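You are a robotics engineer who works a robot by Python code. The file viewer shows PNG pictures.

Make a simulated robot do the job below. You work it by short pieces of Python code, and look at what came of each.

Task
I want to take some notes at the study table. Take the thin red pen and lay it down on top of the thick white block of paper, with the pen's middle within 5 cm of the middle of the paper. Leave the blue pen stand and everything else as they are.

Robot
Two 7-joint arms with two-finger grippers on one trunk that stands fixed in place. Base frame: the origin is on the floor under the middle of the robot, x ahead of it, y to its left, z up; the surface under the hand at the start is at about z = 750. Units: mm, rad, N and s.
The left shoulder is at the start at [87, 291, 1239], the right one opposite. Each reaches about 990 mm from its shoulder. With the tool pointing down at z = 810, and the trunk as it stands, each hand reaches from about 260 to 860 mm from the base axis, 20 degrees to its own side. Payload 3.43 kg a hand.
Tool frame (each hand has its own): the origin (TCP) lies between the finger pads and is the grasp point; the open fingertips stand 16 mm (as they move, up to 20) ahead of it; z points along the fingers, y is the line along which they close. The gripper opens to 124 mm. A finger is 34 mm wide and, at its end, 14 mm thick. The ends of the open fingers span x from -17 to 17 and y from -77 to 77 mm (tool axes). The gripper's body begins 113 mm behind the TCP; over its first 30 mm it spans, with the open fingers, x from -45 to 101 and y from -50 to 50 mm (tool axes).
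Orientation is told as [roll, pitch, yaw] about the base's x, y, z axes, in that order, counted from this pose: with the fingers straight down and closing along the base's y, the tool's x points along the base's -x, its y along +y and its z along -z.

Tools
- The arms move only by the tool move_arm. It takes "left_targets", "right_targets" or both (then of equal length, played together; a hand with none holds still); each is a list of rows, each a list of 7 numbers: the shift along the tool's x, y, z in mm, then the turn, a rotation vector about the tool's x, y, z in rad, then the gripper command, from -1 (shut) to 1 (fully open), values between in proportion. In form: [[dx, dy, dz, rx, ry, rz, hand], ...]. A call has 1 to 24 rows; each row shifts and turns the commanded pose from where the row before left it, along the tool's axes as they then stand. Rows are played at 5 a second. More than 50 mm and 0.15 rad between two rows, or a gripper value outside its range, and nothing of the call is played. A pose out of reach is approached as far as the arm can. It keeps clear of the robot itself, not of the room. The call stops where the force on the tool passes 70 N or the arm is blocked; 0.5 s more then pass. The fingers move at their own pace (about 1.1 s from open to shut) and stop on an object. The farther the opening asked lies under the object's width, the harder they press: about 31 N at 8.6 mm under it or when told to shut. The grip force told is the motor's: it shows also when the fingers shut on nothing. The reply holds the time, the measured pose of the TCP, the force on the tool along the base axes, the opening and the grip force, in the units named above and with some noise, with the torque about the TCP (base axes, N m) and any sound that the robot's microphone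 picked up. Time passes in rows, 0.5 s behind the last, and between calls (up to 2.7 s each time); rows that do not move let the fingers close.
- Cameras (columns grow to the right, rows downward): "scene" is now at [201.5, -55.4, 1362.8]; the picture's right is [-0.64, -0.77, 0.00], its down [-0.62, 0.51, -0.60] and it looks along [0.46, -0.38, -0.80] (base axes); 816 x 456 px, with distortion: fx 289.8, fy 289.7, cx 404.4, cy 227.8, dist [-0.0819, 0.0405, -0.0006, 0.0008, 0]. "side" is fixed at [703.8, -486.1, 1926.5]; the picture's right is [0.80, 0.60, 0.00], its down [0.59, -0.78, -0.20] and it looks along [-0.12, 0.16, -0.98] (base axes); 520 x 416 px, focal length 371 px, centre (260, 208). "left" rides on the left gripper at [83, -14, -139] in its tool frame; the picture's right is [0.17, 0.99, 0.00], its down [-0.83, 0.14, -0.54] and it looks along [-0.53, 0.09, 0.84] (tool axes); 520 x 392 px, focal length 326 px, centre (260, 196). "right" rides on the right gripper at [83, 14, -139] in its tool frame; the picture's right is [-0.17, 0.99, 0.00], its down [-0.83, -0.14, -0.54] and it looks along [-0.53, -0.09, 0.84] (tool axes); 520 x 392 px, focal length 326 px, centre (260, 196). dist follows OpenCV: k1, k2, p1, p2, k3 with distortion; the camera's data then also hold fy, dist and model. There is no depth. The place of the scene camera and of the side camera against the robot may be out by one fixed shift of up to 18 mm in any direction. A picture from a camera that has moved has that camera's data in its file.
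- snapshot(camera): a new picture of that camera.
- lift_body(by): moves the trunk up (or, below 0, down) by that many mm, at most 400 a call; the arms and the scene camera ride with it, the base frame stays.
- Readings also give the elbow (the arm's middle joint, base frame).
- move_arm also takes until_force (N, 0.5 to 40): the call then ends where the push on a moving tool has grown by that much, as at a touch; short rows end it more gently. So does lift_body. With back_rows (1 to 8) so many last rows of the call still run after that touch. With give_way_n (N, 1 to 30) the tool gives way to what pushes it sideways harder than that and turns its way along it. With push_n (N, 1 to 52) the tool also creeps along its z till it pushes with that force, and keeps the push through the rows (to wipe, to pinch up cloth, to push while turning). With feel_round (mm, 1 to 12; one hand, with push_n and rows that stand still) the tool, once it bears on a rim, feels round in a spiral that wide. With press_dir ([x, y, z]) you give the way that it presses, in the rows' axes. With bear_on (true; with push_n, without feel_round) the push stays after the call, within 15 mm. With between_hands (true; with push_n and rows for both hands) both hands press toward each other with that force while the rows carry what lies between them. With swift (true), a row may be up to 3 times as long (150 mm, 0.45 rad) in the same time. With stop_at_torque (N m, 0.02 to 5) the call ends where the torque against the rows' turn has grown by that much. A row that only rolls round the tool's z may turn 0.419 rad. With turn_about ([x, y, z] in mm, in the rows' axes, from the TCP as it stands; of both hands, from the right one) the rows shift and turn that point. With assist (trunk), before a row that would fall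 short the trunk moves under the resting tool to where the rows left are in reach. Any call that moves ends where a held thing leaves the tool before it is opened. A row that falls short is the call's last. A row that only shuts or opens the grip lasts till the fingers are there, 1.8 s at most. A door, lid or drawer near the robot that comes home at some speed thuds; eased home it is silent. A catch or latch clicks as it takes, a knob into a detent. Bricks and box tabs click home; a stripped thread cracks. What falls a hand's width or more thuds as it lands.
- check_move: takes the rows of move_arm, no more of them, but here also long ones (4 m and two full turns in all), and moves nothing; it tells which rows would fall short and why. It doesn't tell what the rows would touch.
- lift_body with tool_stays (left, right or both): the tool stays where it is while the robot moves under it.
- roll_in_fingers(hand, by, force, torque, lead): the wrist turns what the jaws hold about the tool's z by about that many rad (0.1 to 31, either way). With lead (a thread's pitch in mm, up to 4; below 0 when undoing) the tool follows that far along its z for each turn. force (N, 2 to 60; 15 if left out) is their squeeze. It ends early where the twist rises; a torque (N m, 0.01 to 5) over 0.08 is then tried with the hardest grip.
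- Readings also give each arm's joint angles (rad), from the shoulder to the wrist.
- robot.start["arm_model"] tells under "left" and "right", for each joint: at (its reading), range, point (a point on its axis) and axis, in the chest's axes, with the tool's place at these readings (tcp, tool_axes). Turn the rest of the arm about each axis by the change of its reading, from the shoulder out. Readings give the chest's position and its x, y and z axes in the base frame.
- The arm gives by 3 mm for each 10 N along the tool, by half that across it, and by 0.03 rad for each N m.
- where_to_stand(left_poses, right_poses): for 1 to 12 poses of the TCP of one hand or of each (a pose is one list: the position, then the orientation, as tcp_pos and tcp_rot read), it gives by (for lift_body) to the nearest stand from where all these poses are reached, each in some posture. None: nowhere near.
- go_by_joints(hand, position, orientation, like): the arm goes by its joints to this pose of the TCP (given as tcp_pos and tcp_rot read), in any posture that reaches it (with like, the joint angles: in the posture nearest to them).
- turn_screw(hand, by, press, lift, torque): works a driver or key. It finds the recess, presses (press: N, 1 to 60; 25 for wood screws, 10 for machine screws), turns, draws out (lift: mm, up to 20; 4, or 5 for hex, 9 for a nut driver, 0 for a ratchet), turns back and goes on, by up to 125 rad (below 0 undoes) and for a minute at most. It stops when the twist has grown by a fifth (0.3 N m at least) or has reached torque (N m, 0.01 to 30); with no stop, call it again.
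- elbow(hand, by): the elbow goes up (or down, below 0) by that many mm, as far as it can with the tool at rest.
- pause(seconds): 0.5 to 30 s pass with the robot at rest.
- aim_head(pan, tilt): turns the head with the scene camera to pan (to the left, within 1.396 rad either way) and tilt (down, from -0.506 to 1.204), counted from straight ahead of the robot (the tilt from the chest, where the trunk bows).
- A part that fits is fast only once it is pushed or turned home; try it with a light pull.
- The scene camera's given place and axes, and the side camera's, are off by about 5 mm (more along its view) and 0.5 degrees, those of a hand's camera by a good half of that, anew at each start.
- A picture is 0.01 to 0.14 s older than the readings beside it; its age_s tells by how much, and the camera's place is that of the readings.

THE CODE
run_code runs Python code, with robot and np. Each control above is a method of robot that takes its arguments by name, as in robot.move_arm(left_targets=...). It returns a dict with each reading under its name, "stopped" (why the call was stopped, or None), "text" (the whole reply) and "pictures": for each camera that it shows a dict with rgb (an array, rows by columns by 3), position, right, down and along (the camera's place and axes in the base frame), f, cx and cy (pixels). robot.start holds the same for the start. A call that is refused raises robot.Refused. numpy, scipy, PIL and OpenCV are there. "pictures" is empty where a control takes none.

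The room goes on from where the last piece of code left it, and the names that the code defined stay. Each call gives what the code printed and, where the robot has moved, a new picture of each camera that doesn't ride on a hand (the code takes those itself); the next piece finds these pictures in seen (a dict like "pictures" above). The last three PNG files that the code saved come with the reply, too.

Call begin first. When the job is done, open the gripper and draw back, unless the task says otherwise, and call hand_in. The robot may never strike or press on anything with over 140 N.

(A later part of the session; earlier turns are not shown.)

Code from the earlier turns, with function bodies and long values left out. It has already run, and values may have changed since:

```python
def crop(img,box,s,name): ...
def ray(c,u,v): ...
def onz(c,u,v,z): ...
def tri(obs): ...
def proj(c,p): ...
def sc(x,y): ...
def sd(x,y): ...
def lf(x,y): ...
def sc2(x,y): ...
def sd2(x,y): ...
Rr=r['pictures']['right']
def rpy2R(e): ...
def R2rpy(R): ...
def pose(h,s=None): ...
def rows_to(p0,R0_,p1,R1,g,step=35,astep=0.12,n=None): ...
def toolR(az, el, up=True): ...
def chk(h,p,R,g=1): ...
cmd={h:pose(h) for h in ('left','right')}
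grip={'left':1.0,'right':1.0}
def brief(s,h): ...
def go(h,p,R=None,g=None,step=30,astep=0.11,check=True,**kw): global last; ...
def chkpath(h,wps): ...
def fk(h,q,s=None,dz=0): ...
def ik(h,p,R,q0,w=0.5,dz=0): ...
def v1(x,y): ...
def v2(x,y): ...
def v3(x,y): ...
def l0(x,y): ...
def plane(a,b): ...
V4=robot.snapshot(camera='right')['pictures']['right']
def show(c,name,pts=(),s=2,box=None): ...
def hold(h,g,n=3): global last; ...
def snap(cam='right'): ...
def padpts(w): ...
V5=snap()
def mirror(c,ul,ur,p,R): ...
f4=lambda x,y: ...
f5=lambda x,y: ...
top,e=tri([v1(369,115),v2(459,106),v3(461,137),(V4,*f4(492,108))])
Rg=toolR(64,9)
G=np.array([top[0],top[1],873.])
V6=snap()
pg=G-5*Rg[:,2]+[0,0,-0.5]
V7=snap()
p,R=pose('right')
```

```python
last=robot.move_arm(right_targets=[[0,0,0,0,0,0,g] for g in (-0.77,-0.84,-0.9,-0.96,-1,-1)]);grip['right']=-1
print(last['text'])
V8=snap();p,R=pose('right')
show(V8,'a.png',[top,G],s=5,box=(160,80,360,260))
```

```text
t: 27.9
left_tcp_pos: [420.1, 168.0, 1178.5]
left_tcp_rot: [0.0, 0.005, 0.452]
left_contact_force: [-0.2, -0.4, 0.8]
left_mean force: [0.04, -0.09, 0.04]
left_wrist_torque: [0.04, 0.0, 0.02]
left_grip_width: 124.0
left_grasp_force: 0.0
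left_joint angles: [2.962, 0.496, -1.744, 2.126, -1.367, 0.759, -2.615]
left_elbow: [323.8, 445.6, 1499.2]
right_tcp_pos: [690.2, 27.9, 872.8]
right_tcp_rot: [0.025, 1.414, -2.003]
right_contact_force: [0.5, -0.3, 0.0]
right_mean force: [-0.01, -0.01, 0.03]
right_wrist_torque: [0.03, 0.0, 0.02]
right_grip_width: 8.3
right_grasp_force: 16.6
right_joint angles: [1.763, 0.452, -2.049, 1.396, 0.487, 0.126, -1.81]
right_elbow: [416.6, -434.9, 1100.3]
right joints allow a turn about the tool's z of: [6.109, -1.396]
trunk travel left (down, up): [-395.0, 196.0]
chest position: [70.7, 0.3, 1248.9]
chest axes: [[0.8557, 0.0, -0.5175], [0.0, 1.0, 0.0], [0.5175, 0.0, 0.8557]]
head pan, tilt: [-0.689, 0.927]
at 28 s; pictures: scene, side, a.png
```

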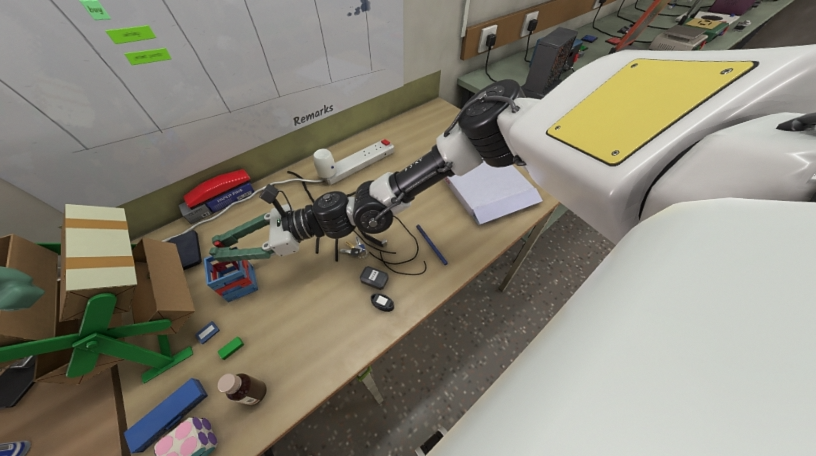

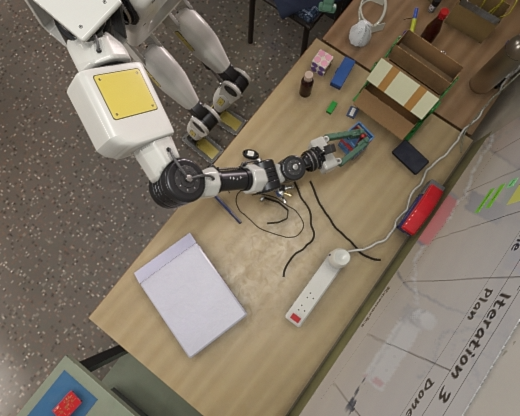

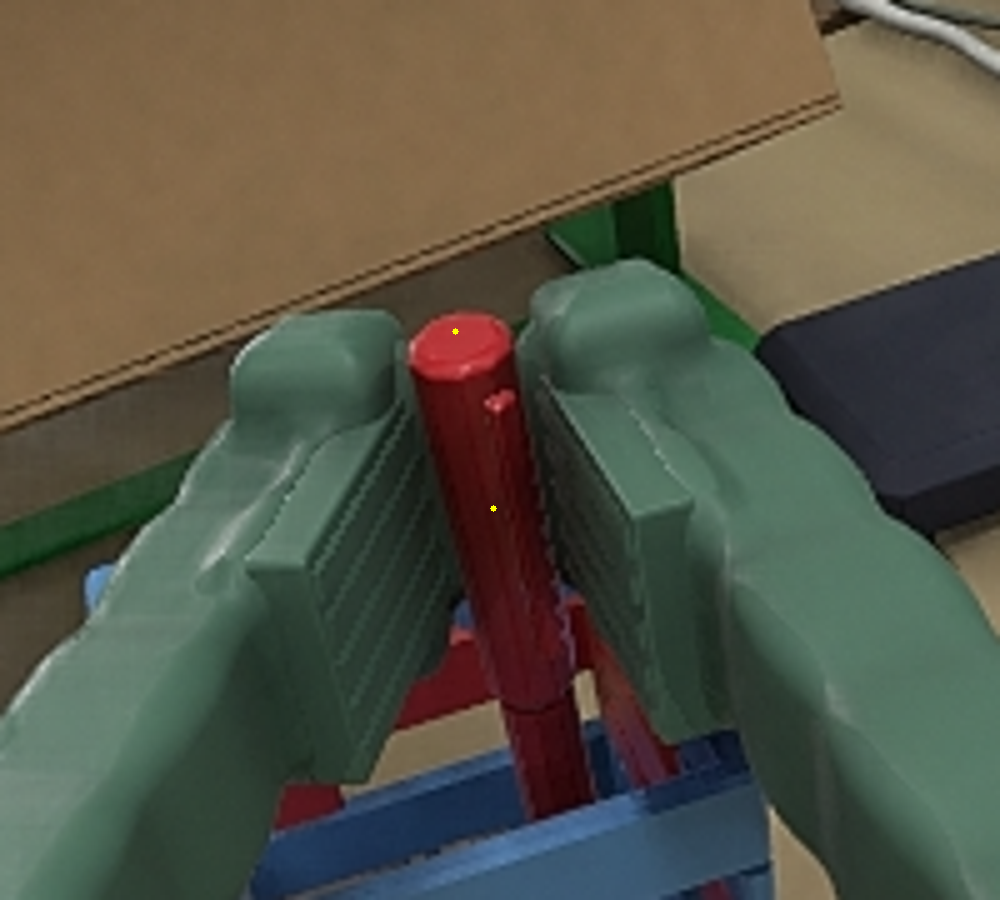

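```python
hold('right',-1,2)
go('right',cmd['right'][0]+[0,0,25],step=5,until_force=4)
V9=snap();p,R=pose('right')
show(V9,'a.png',[top+[0,0,25],G+[0,0,25]],s=4,box=(140,80,380,330))
```

```text
right t 28.4 stop None pos [690.2, 27.9, 872.9] rot [0.025, 1.414, -2.003] F [-0.2, 0.5, -0.6] w 8.3 gf 16.9 q [1.763, 0.452, -2.049, 1.396, 0.487, 0.126, -1.81] elbow [416.6, -434.9, 1100.3]
right t 29.9 stop None pos [689.4, 27.8, 897.4] rot [0.023, 1.414, -2.005] F [1.0, 0.1, 0.5] w 8.3 gf 16.8 q [1.806, 0.476, -2.039, 1.461, 0.454, 0.096, -1.803] elbow [423.0, -444.0, 1116.7]
at 30 s; pictures: scene, side, a.png
```

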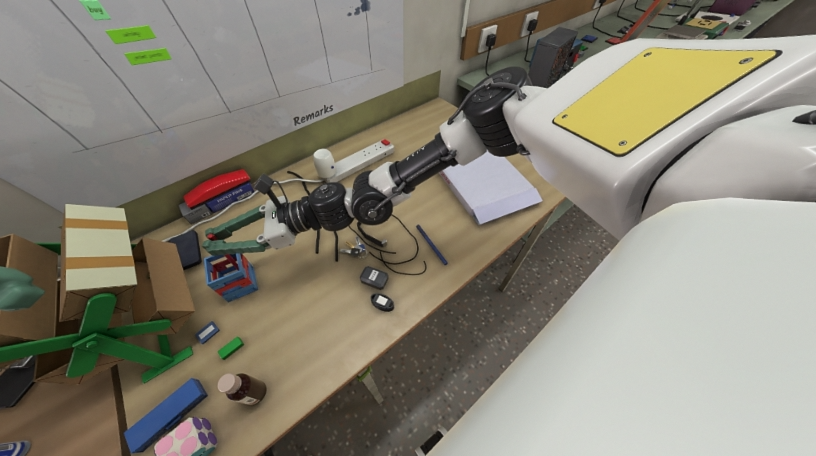

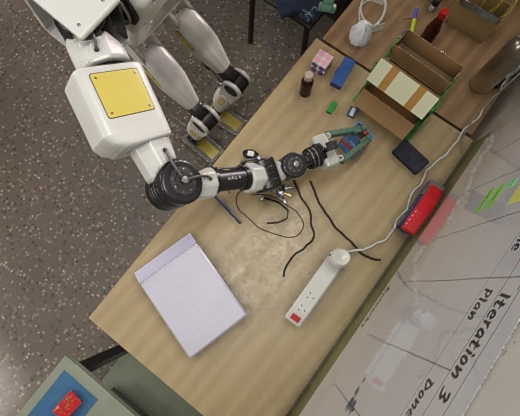

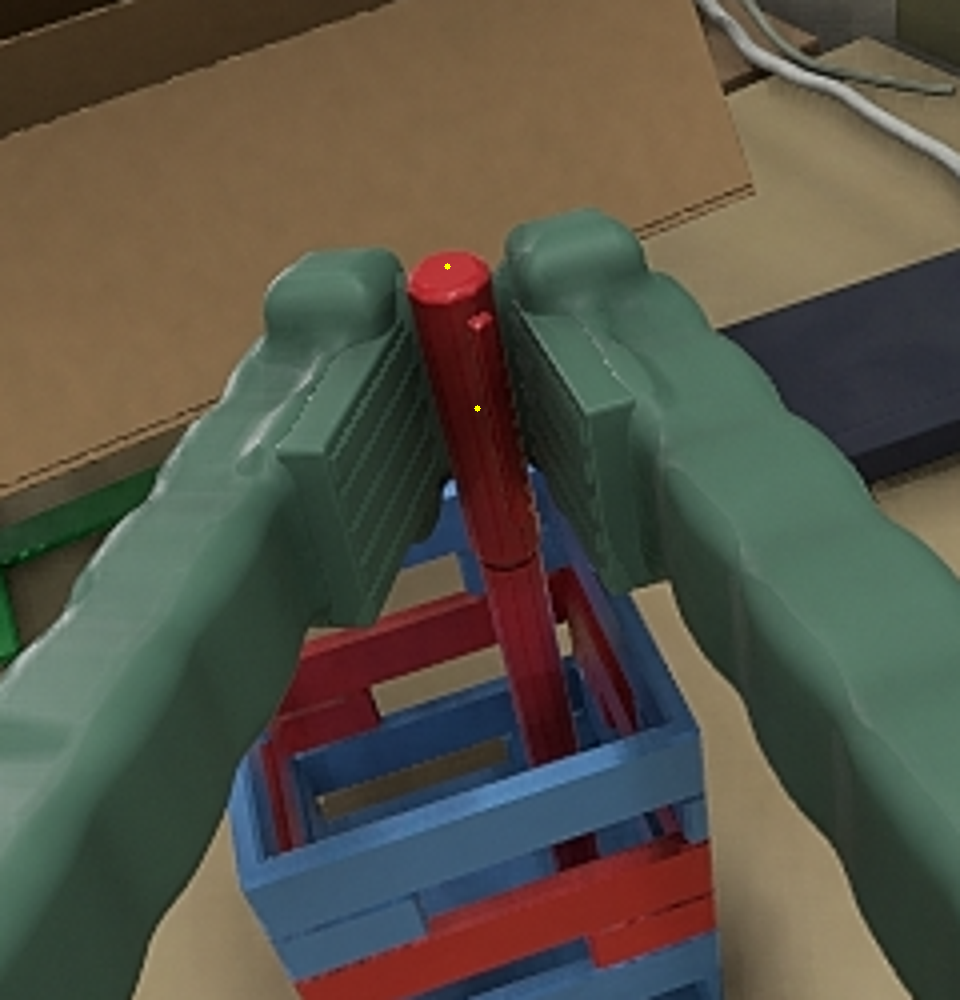

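```python
go('right',cmd['right'][0]+[-4,4,115],step=10,until_force=4)
V10=snap();p,R=pose('right')
show(V10,'a.png',[],s=2)
crop(robot.snapshot(camera='scene')['pictures']['scene']['rgb'],(130,150,310,320),5,'b.png')
```

```text
right t 34.9 stop None pos [685.4, 31.9, 1013.1] rot [0.027, 1.414, -2.001] F [0.2, -0.6, -0.2] w 8.3 gf 16.8 q [2.019, 0.559, -2.011, 1.689, 0.323, -0.021, -1.709] elbow [424.5, -470.3, 1196.4]
at 35 s; pictures: scene, side, a.png, b.png
```

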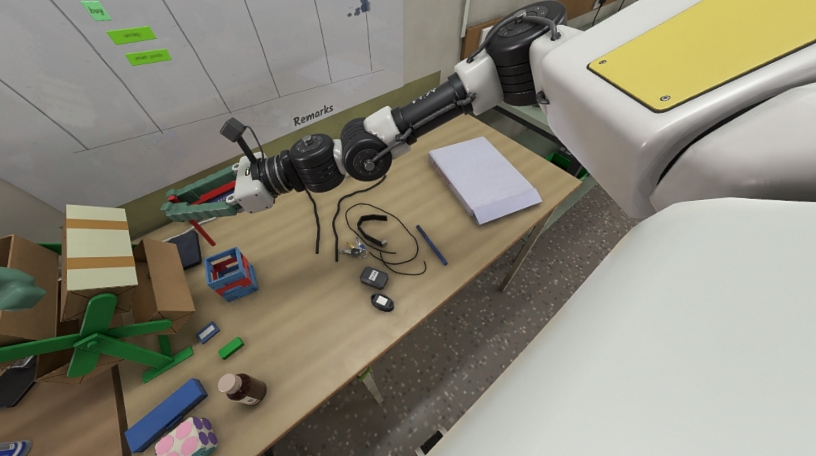

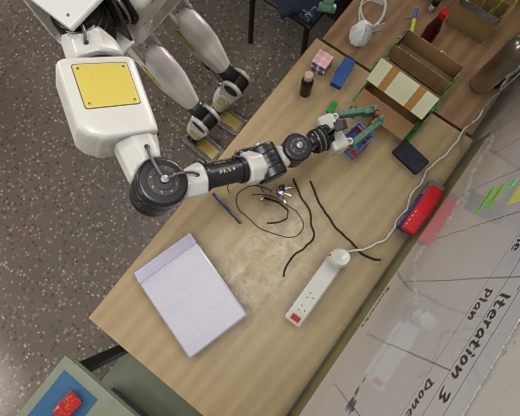

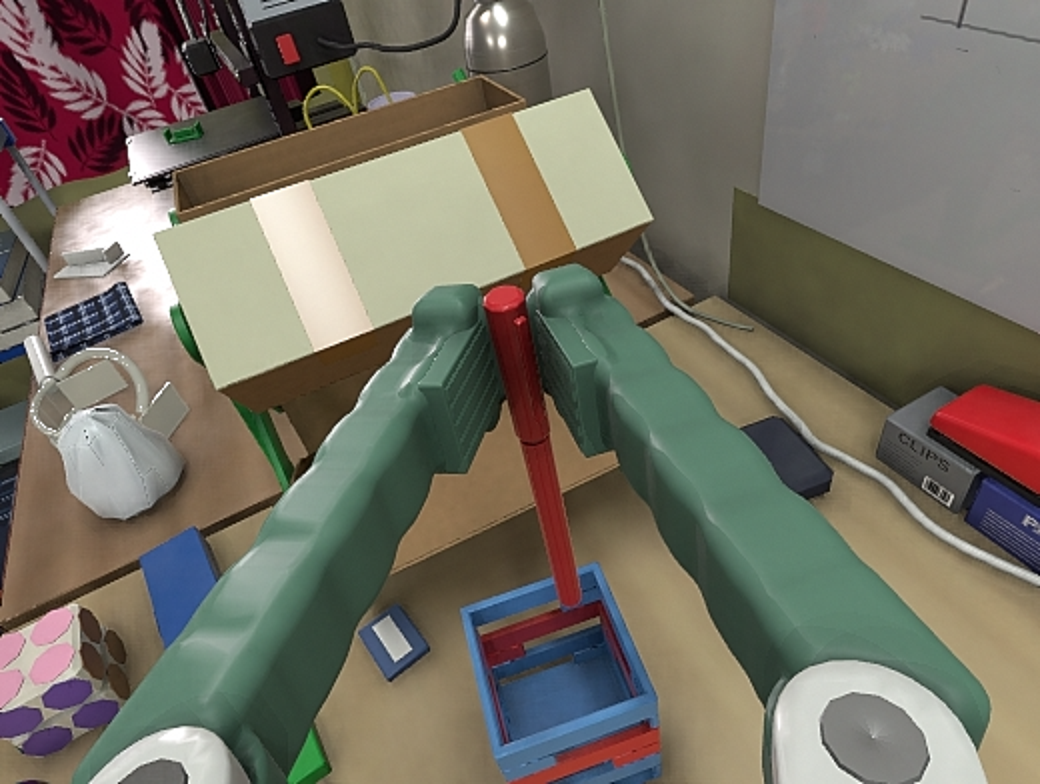

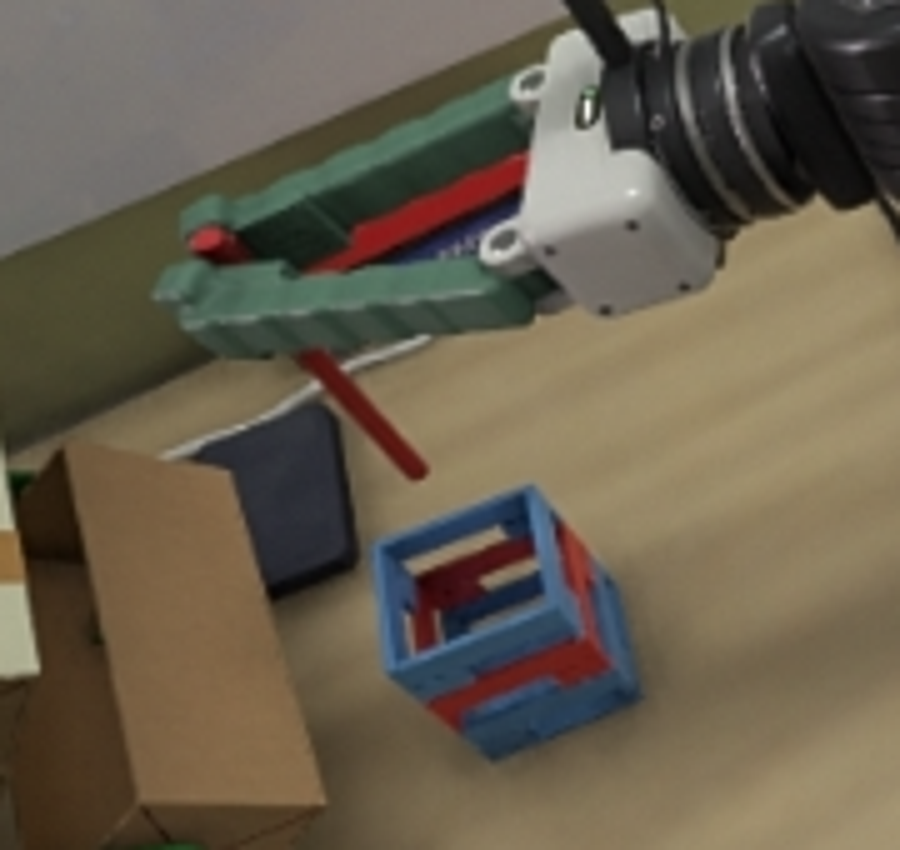

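```python
S10=seen['scene']
def s10(x,y): return (S10,130+x/5-.5,150+y/5-.5)
a=tri([(V10,504/2-.5,297/2-.5),s10(207,240)]);b=tri([(V10,570/2-.5,598/2-.5),s10(419,470)])
print(a,b,R.T@(a[0]-p),R.T@(b[0]-p),np.linalg.norm(a[0]-b[0]))
# scene camera bias on the stand's rim
for P3,uv in (([639.7,21.3,846],(578,637)),([653.7,88.5,844.5],(390,675)),([706.9,7.6,845],(533,486)),([721.5,74.6,845.2],(373,543))):
    o,d=ray(*s10(*uv));v=np.array(P3)-o;print('bias',v-d*(v@d))
# paper from the right hand camera at start + scene + side
def rr_(x,y): return (Rr,x/2-.5,y/2-.5)
for n,h_,a_,b_ in [('far left',(447,456),(115,190),(785,595)),('near right',(163,124),(755,408),(152,410)),('near left',(470,159),(380,535),(488,168))]:
    print(n,tri([rr_(*h_),sc2(*a_),sd2(*b_)]),onz(*rr_(*h_),786))
qn=np.array(last['right_joint angles'])
for az in (-30,-16,0,15,30):
  for dz in (0,-100):
    Rp=toolR(az,79);h=np.array([np.cos(np.radians(az)),np.sin(np.radians(az)),0]);pp=np.array([560,-640,803])+48*h
    q,e=ik('right',pp,Rp,qn,dz=dz);print(az,dz,q,round(e,1),fk('right',q,dz=dz)[2][3].round())
```

```text
(array([ 689.757,   41.525, 1028.531]), [1.8, 1.8]) (array([691.581,  42.034, 889.308]), [0.2, 0.2]) [16.892 -0.271  8.021] [-120.432    0.554   31.001] 139.23595443040762
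bias [18.427 -6.41  13.567]
bias [ 6.413 -5.83   3.801]
bias [ 6.161 -6.754  4.979]
bias [ 5.695 -5.841  4.091]
far left (array([ 722.281, -586.751,  782.483]), [6.6, 2.3, 4.6]) [ 720.721 -592.609  786.   ]
near right (array([ 411.45 , -708.636,  787.744]), [7.8, 2.7, 6.6]) [ 411.014 -718.331  786.   ]
near left (array([ 469.919, -512.217,  783.645]), [6.1, 0.7, 5.7]) [ 467.694 -517.853  786.   ]
-30 0 [ 2.234  1.054 -2.239  1.223 -0.91   0.109 -0.809] 0.0 [ 299. -613. 1245.]
-30 -100 [ 2.484  1.094 -2.265  1.303 -1.118  0.128 -0.829] 0.0 [ 278. -622. 1192.]
-16 0 [ 2.266  1.048 -2.3    1.238 -0.852  0.16  -1.022] 0.0 [ 300. -613. 1251.]
-16 -100 [ 2.513  1.09  -2.314  1.316 -1.068  0.178 -1.05 ] 0.0 [ 278. -621. 1197.]
0 0 [ 2.309  1.035 -2.388  1.254 -0.783  0.23  -1.256] 0.0 [ 302. -611. 1259.]
0 -100 [ 2.556  1.078 -2.393  1.332 -1.008  0.249 -1.294] 0.0 [ 278. -620. 1204.]
15 0 [ 2.357  1.012 -2.491  1.27  -0.71   0.305 -1.464] 0.0 [ 306. -607. 1268.]
15 -100 [ 2.611  1.054 -2.502  1.35  -0.936  0.331 -1.509] 0.0 [ 280. -616. 1216.]
30 0 [ 2.381  0.998 -2.546  1.278 -0.674  0.369 -1.694] 0.0 [ 309. -605. 1273.]
30 -100 [ 2.631  1.042 -2.546  1.357 -0.911  0.395 -1.749] 0.0 [ 281. -614. 1220.]
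at 35 s; pictures: none, as the robot has not moved
```

```python
pen_top=np.array([22.5,0,-0.5]);pen_dir=np.array([-np.cos(np.radians(9.2)),0,np.sin(np.radians(9.2))]);pen_mid=pen_top+70*pen_dir;pen_end=pen_top+140*pen_dir
Rp=toolR(-10,79.5)
M=np.array([558,-647,786+15.])
pp=M-Rp@pen_mid;print(pp,Rp@pen_dir)
W=[([650,-180,1010],toolR(40,28)),([615,-450,970],toolR(10,58)),(pp+[0,0,80],Rp)]
t=chkpath('right',W+[(pp-[0,0,8],Rp)]);print(t)
if go('right',*W[0],step=20,astep=0.06): go('right',*W[1],step=20,astep=0.06)
V11=snap();show(V11,'a.png')
```

```text
[ 601.204 -654.618  820.005] [-0.927  0.163 -0.337]
every row is in reach
right t 37.5 stop None pos [649.0, -180.6, 1009.0] rot [0.003, 1.085, -2.437] F [-0.6, 0.1, 0.1] w 8.3 gf 16.5 q [2.321, 0.997, -2.135, 2.135, -0.091, -0.389, -1.489] elbow [317.4, -596.1, 1267.9]
right t 40.8 stop None pos [614.5, -448.7, 969.6] rot [-0.006, 0.561, -2.97] F [-0.5, 0.1, 0.0] w 8.3 gf 16.5 q [2.564, 1.25, -2.089, 2.007, -0.944, -0.206, -1.049] elbow [228.4, -647.0, 1284.1]
at 41 s; pictures: scene, side, a.png
```

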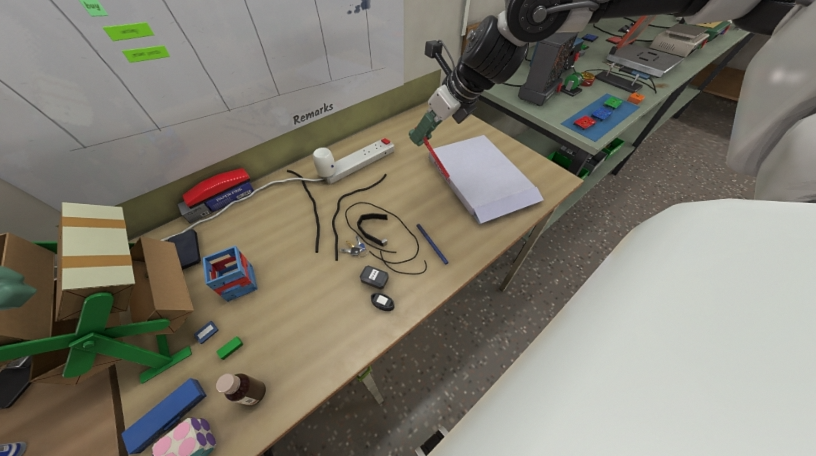

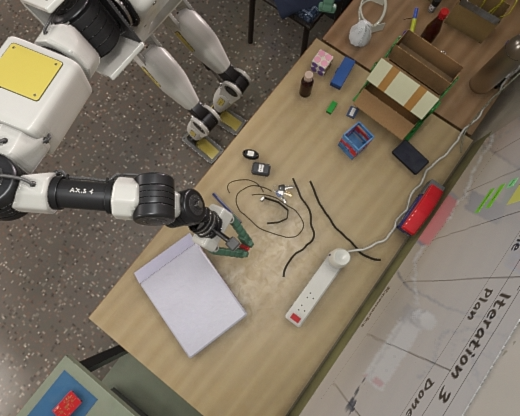

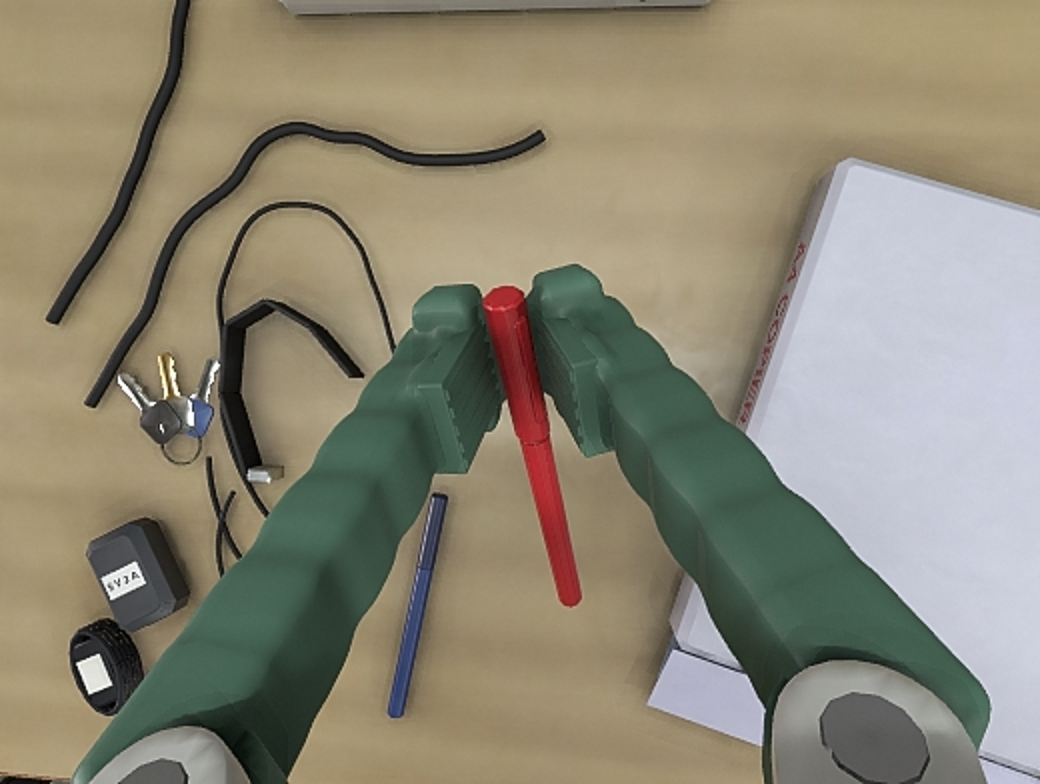

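```python
Rp=toolR(-196,98.5)
M=np.array([558,-647,786+15.])
pp=M-Rp@pen_mid;print(pp,Rp@pen_dir,Rp[:,2])
W=[([560,-540,930],toolR(-30,85)),([530,-590,915],toolR(-110,90)),(pp+[0,0,80],Rp)]
print(chkpath('right',W+[(pp-[0,0,8],Rp)]))
q=np.array(last['right_joint angles'])
for a,b in W+[(pp,Rp)]:
    q,e=ik('right',np.array(a),b,q);print(q,e)
```

```text
[ 512.179 -633.861  804.686] [ 0.961 -0.276 -0.012] [ 0.142 -0.041 -0.989]
every row is in reach
[ 2.541  1.093 -2.129  1.663 -1.331  0.096 -0.508] 0.0013345500870534514
[ 2.467  1.172 -2.06   1.539 -1.408  0.138  0.695] 0.002061362086619479
[ 2.392  1.361 -1.999  1.639 -1.28  -0.032  2.12 ] 0.0028167406497347103
[ 2.222  1.317 -2.064  1.581 -1.05  -0.054  2.111] 0.0003812615535996194
at 41 s; pictures: scene, side
```

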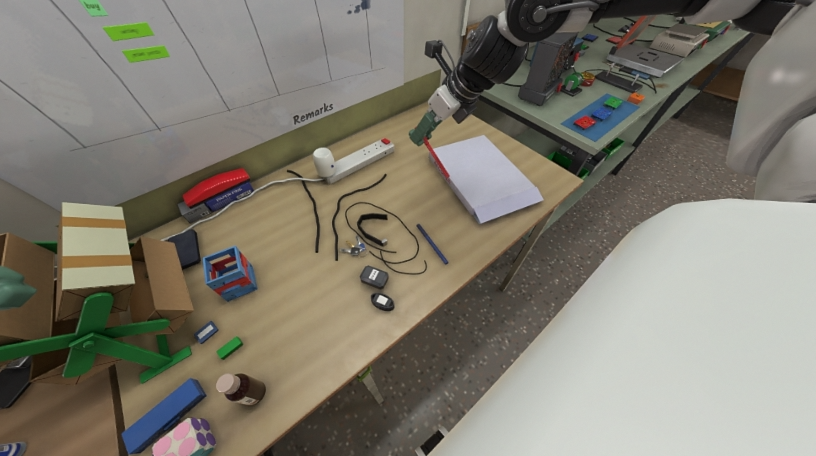

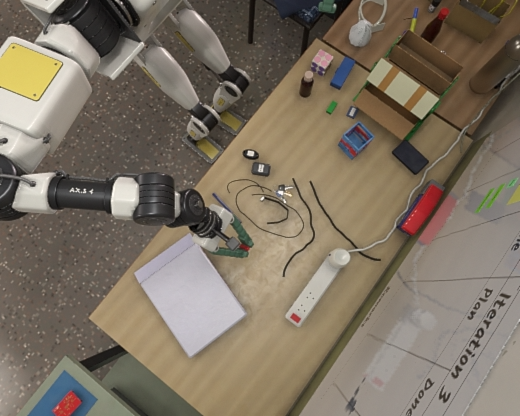

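```python
for w in W:
    if not go('right',*w,step=20,astep=0.08): break
hold('right',-1,2)
V12=snap();p,R=pose('right')
show(V12,'a.png',[p+R@pen_top,p+R@pen_end,[558,-647,786]])
S12=snap('scene');D12=snap('side')
show(S12,'b.png',s=6,box=(410,90,570,240))
show(D12,'c.png',s=6,box=(115,215,265,365))
```

```text
right t 43.4 stop None pos [558.4, -539.6, 929.9] rot [-0.002, 0.087, 2.618] F [0.1, 0.0, -0.4] w 8.3 gf 16.7 q [2.527, 1.096, -2.114, 1.662, -1.337, 0.091, -0.51] elbow [278.1, -620.6, 1298.8]
right t 47.4 stop None pos [530.5, -589.6, 915.1] rot [-0.006, -0.007, 1.222] F [-0.2, -0.1, -0.7] w 8.3 gf 16.8 q [2.498, 1.169, -2.112, 1.539, -1.377, 0.152, 0.695] elbow [256.6, -633.2, 1283.5]
right t 51.7 stop None pos [513.4, -632.7, 883.3] rot [0.003, -0.151, -0.275] F [-0.8, -0.6, -0.7] w 8.3 gf 16.5 q [2.307, 1.363, -1.925, 1.627, -1.272, -0.045, 2.103] elbow [196.8, -660.5, 1248.9]
right t 52.1 stop None pos [513.3, -632.9, 883.3] rot [0.0, -0.149, -0.274] F [-0.7, -1.3, 0.3] w 8.3 gf 16.3 q [2.307, 1.363, -1.925, 1.627, -1.272, -0.044, 2.101] elbow [196.8, -660.5, 1248.9]
at 52 s; pictures: scene, side, a.png, b.png, c.png
```

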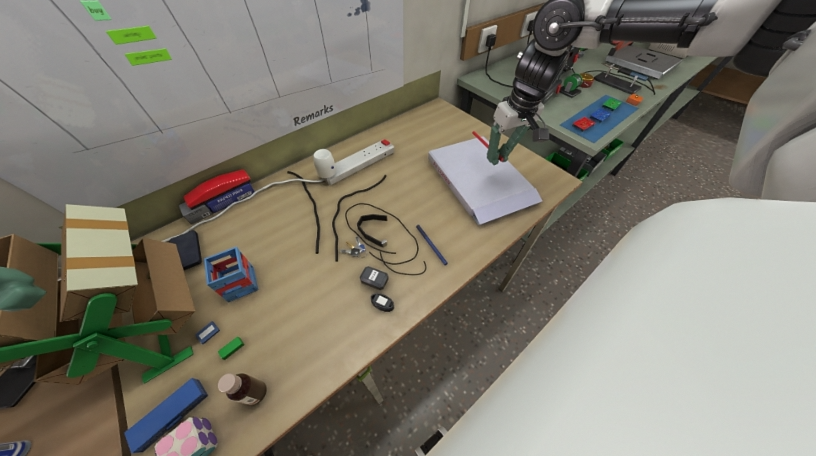

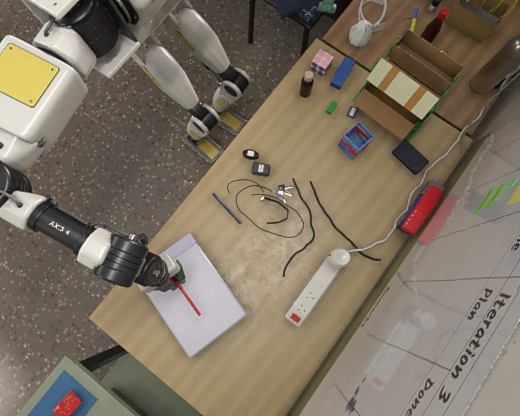

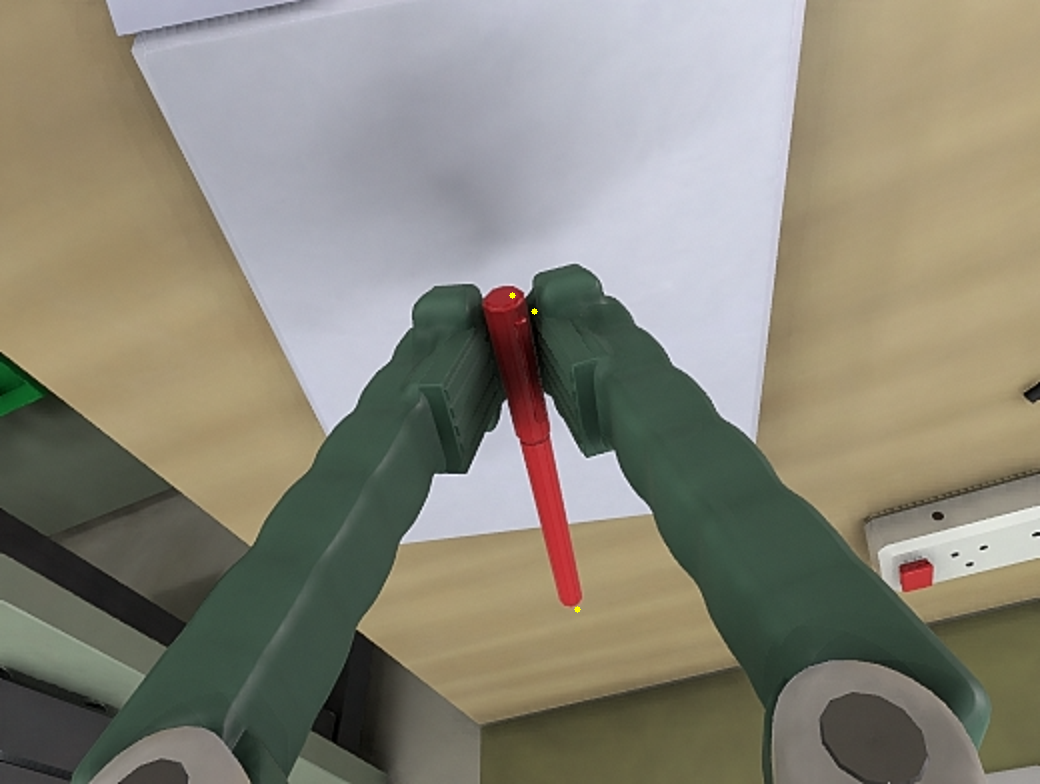

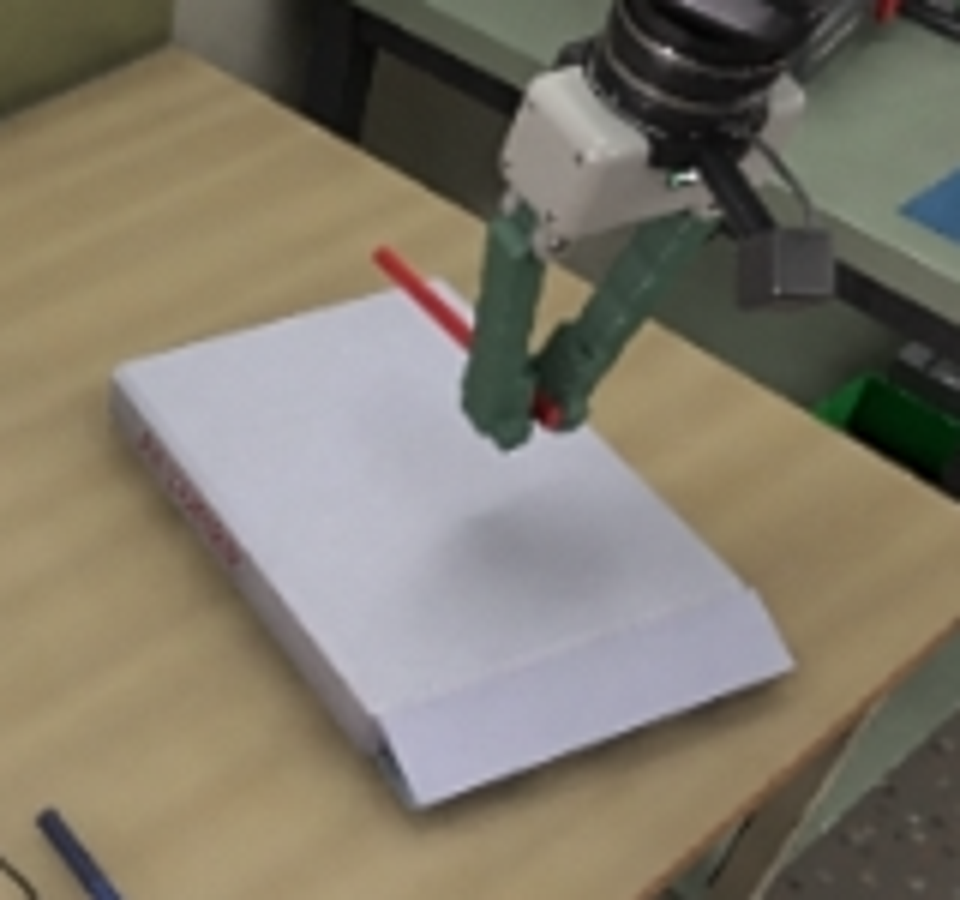

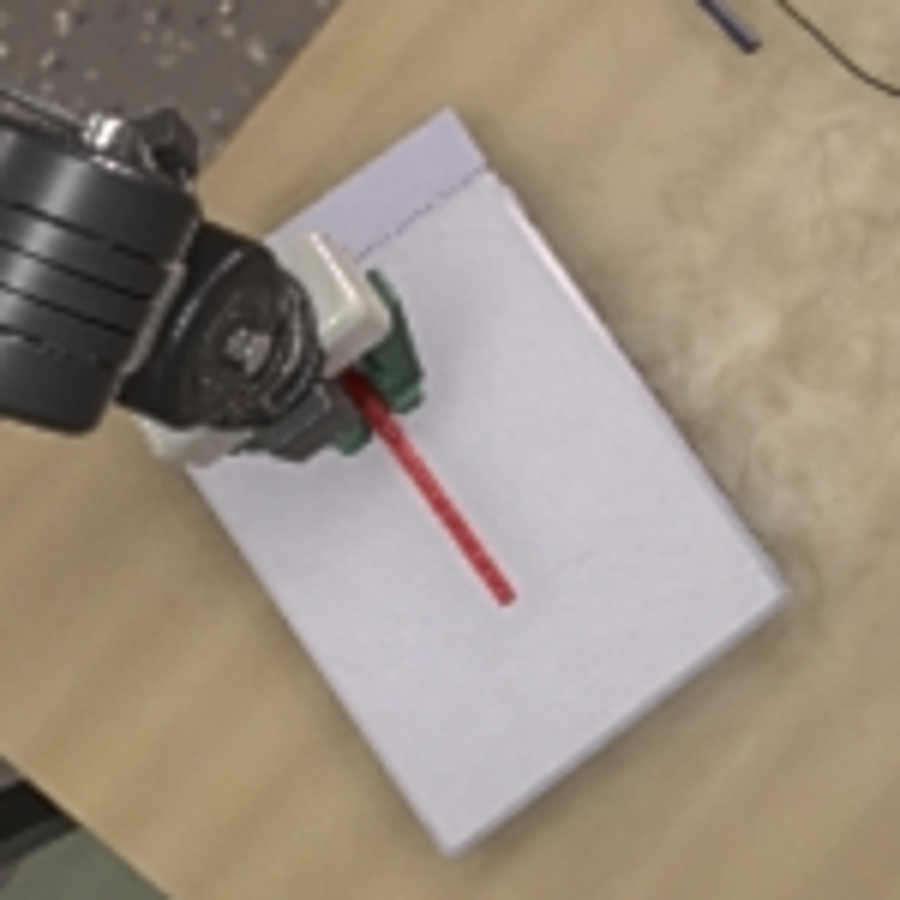

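```python
hv=lambda c,x,y:(c,x/2-.5,y/2-.5)
print('near right corner',tri([hv(V12,133,50),hv(Rr,167,132)]))
print('far left corner',tri([hv(V11,851,160),hv(Rr,445,454)]))
print('near left corner',tri([hv(V11,678,645),hv(Rr,466,166)]))
print('flap hinge right',tri([hv(V12,118,37),hv(Rr,162,124)]))
s12=lambda x,y:(S12,410+x/6-.5,90+y/6-.5)
d12=lambda x,y:(D12,115+x/6-.5,215+y/6-.5)
e1=tri([s12(380,254),d12(509,601)]);print('end (scene+side)',e1,'model',p+R@pen_end)
e2=tri([s12(380,254),hv(V12,570,598)]);e3=tri([s12(550,415),hv(V12,504,297)]);print(e2,e3,'model top',p+R@pen_top)
print('tool',R.T@(e2[0]-p),R.T@(e3[0]-p))
```

```text
near right corner (array([ 417.182, -722.719,  776.862]), [0.2, 0.2])
far left corner (array([ 740.166, -604.156,  758.504]), [2.7, 2.7])
near left corner (array([ 474.442, -522.615,  774.256]), [0.4, 0.4])
flap hinge right (array([ 412.286, -727.074,  771.108]), [0.0, 0.0])
end (scene+side) (array([ 621.764, -652.323,  878.063]), [0.6, 0.6]) model [ 626.576 -664.739  878.835]
(array([ 632.762, -668.725,  867.491]), [2.0, 2.0]) (array([ 499.394, -631.971,  869.546]), [1.3, 1.3]) model top [ 491.808 -626.859  880.454]
tool [-120.971   -2.164   34.145] [15.529 -2.868 11.577]
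at 52 s; pictures: none, as the robot has not moved
```

```python
Rp=toolR(-196,94.7)
pp=np.array([559,-651,0.])-Rp@pen_mid;pp[2]=822
go('right',pp,Rp,step=10,astep=0.02)
hold('right',-1,2)
p0,Ra=cmd['right']
rr=rows_to(p0,Ra,p0-[0,0,36],Ra,-1,n=24)
last=robot.move_arm(right_targets=rr,until_force=2.0);print(last['text']);cmd['right']=(pose('right')[0],Ra)
V13=snap();p,R=pose('right')
show(V13,'a.png',[p+R@pen_top,p+R@pen_end])
show(snap('scene'),'b.png',s=8,box=(425,120,545,230))
```

```text
right t 54.0 stop None pos [514.2, -639.6, 820.9] rot [-0.001, -0.088, -0.281] F [-0.3, 0.6, -0.8] w 8.3 gf 16.9 q [2.161, 1.279, -1.953, 1.492, -1.161, -0.003, 2.068] elbow [226.0, -653.2, 1235.7]
right t 54.5 stop None pos [514.3, -639.9, 821.1] rot [-0.001, -0.088, -0.281] F [-0.6, -0.6, 0.9] w 8.3 gf 16.8 q [2.161, 1.281, -1.953, 1.492, -1.159, -0.003, 2.068] elbow [226.0, -653.2, 1235.7]
t: 57.7
left_tcp_pos: [419.9, 168.0, 1178.5]
left_tcp_rot: [0.0, 0.005, 0.452]
left_contact_force: [-0.3, 0.6, -0.4]
left_wrist_torque: [0.0, 0.0, -0.02]
left_grip_width: 124.0
left_grasp_force: 0.0
left_joint angles: [2.944, 0.497, -1.724, 2.124, -1.384, 0.754, -2.615]
left_elbow: [328.0, 446.2, 1497.8]
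right_tcp_pos: [516.2, -637.6, 803.6]
right_tcp_rot: [0.001, -0.089, -0.281]
right_contact_force: [0.2, -0.9, -0.7]
right_wrist_torque: [0.0, 0.0, -0.01]
right_grip_width: 8.3
right_grasp_force: 17.0
right_joint angles: [2.117, 1.267, -1.953, 1.473, -1.115, -0.005, 2.066]
right_elbow: [231.3, -649.9, 1228.8]
right joints allow a turn about the tool's z of: [0.873, -5.061]
trunk travel left (down, up): [-395.0, 196.0]
chest position: [69.2, 0.4, 1250.4]
chest axes: [[0.8561, 0.0, -0.5168], [0.0, 1.0, 0.0], [0.5168, 0.0, 0.8561]]
head pan, tilt: [-0.689, 0.927]
stopped in row 14 (right hand): the force on the tool changed by as much as was asked; the commanded pose now lies on the row's line, as far along as the tool got
at 58 s; pictures: scene, side, a.png, b.png
```

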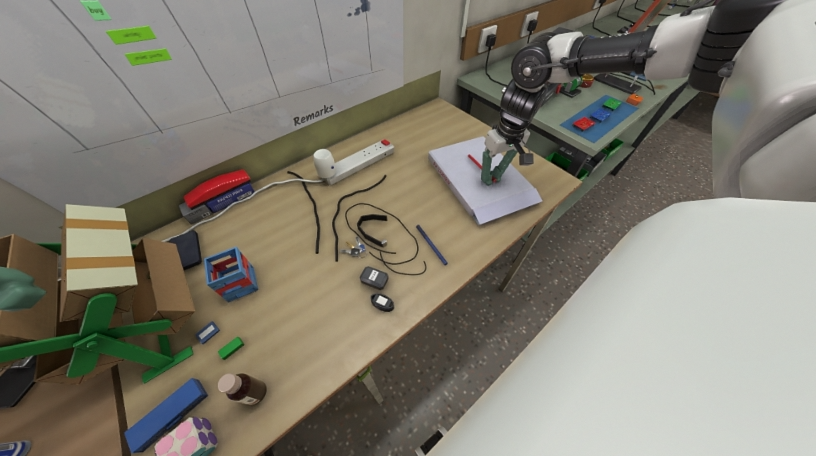

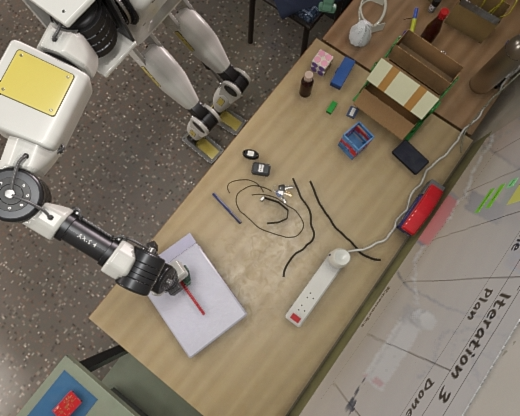

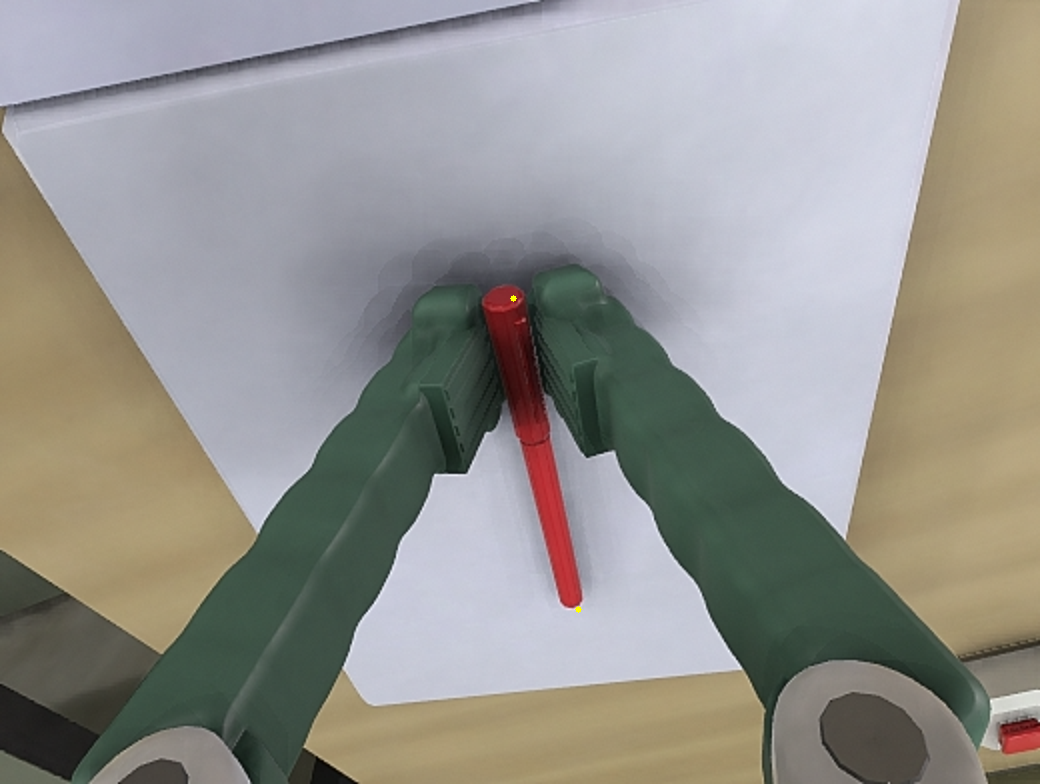

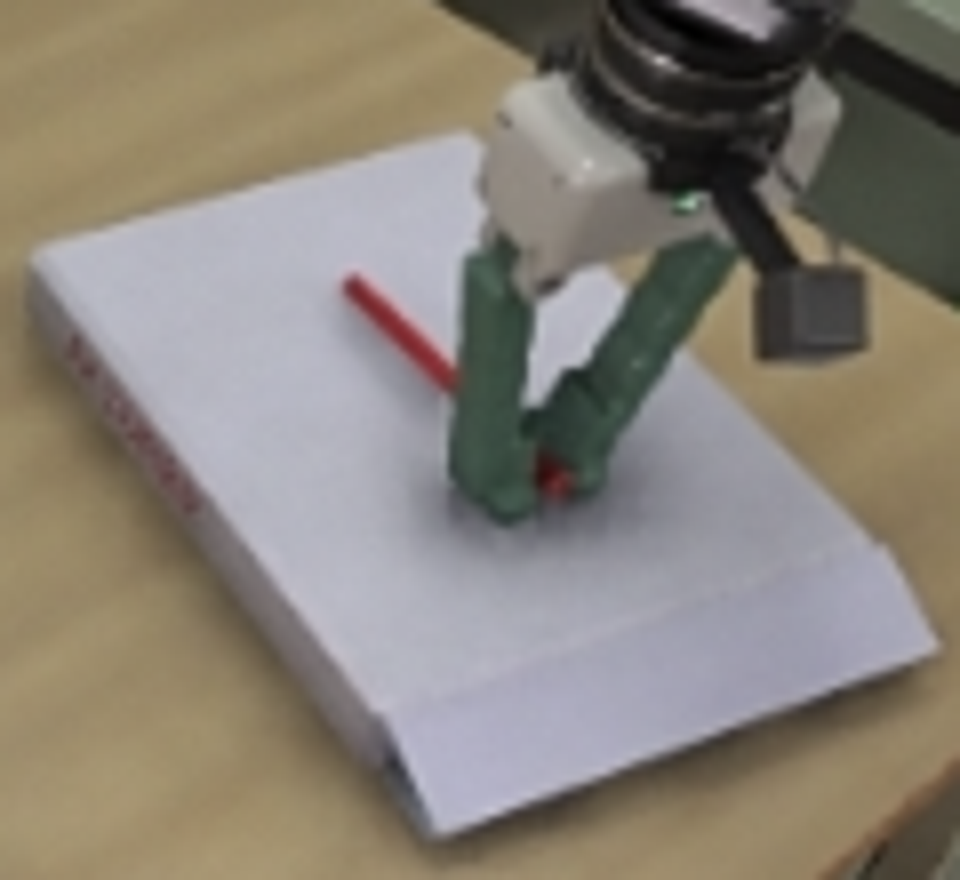

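```python
last=robot.pause(seconds=1.0);print(last['right_mean force'],last['right_tcp_pos'])
p0,Ra=cmd['right']
rr=rows_to(p0,Ra,p0-[0,0,12],Ra,-1,n=16)
last=robot.move_arm(right_targets=rr,until_force=3.5);brief(last,'right');print(last['text'].split('\n')[-1])
last=robot.pause(seconds=1.0);print(last['right_mean force'],last['right_tcp_pos'],last['right_wrist_torque'])
cmd['right']=(pose('right')[0],Ra)
V14=snap();p,R=pose('right')
show(V14,'a.png',[p+R@pen_top,p+R@pen_end])
show(snap('scene'),'b.png',s=8,box=(425,120,545,230))
```

```text
[-0.58, 0.27, -0.07] [516.2, -637.6, 803.6]
right t 59.9 stop stopped in row 3 (right hand): the force on the tool changed by as much as was asked; the commanded pose now lies on the row's line, as far along as the tool got pos [514.7, -637.8, 803.4] rot [-0.001, -0.088, -0.281] F [0.6, -0.9, -0.3] w 8.3 gf 16.9 q [2.115, 1.269, -1.951, 1.477, -1.117, -0.007, 2.066] elbow [231.0, -648.8, 1226.7]
stopped in row 3 (right hand): the force on the tool changed by as much as was asked; the commanded pose now lies on the row's line, as far along as the tool got
[-0.07, 0.01, 0.19] [514.7, -637.9, 803.4] [0.04, -0.01, 0.0]
at 61 s; pictures: scene, side, a.png, b.png
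```

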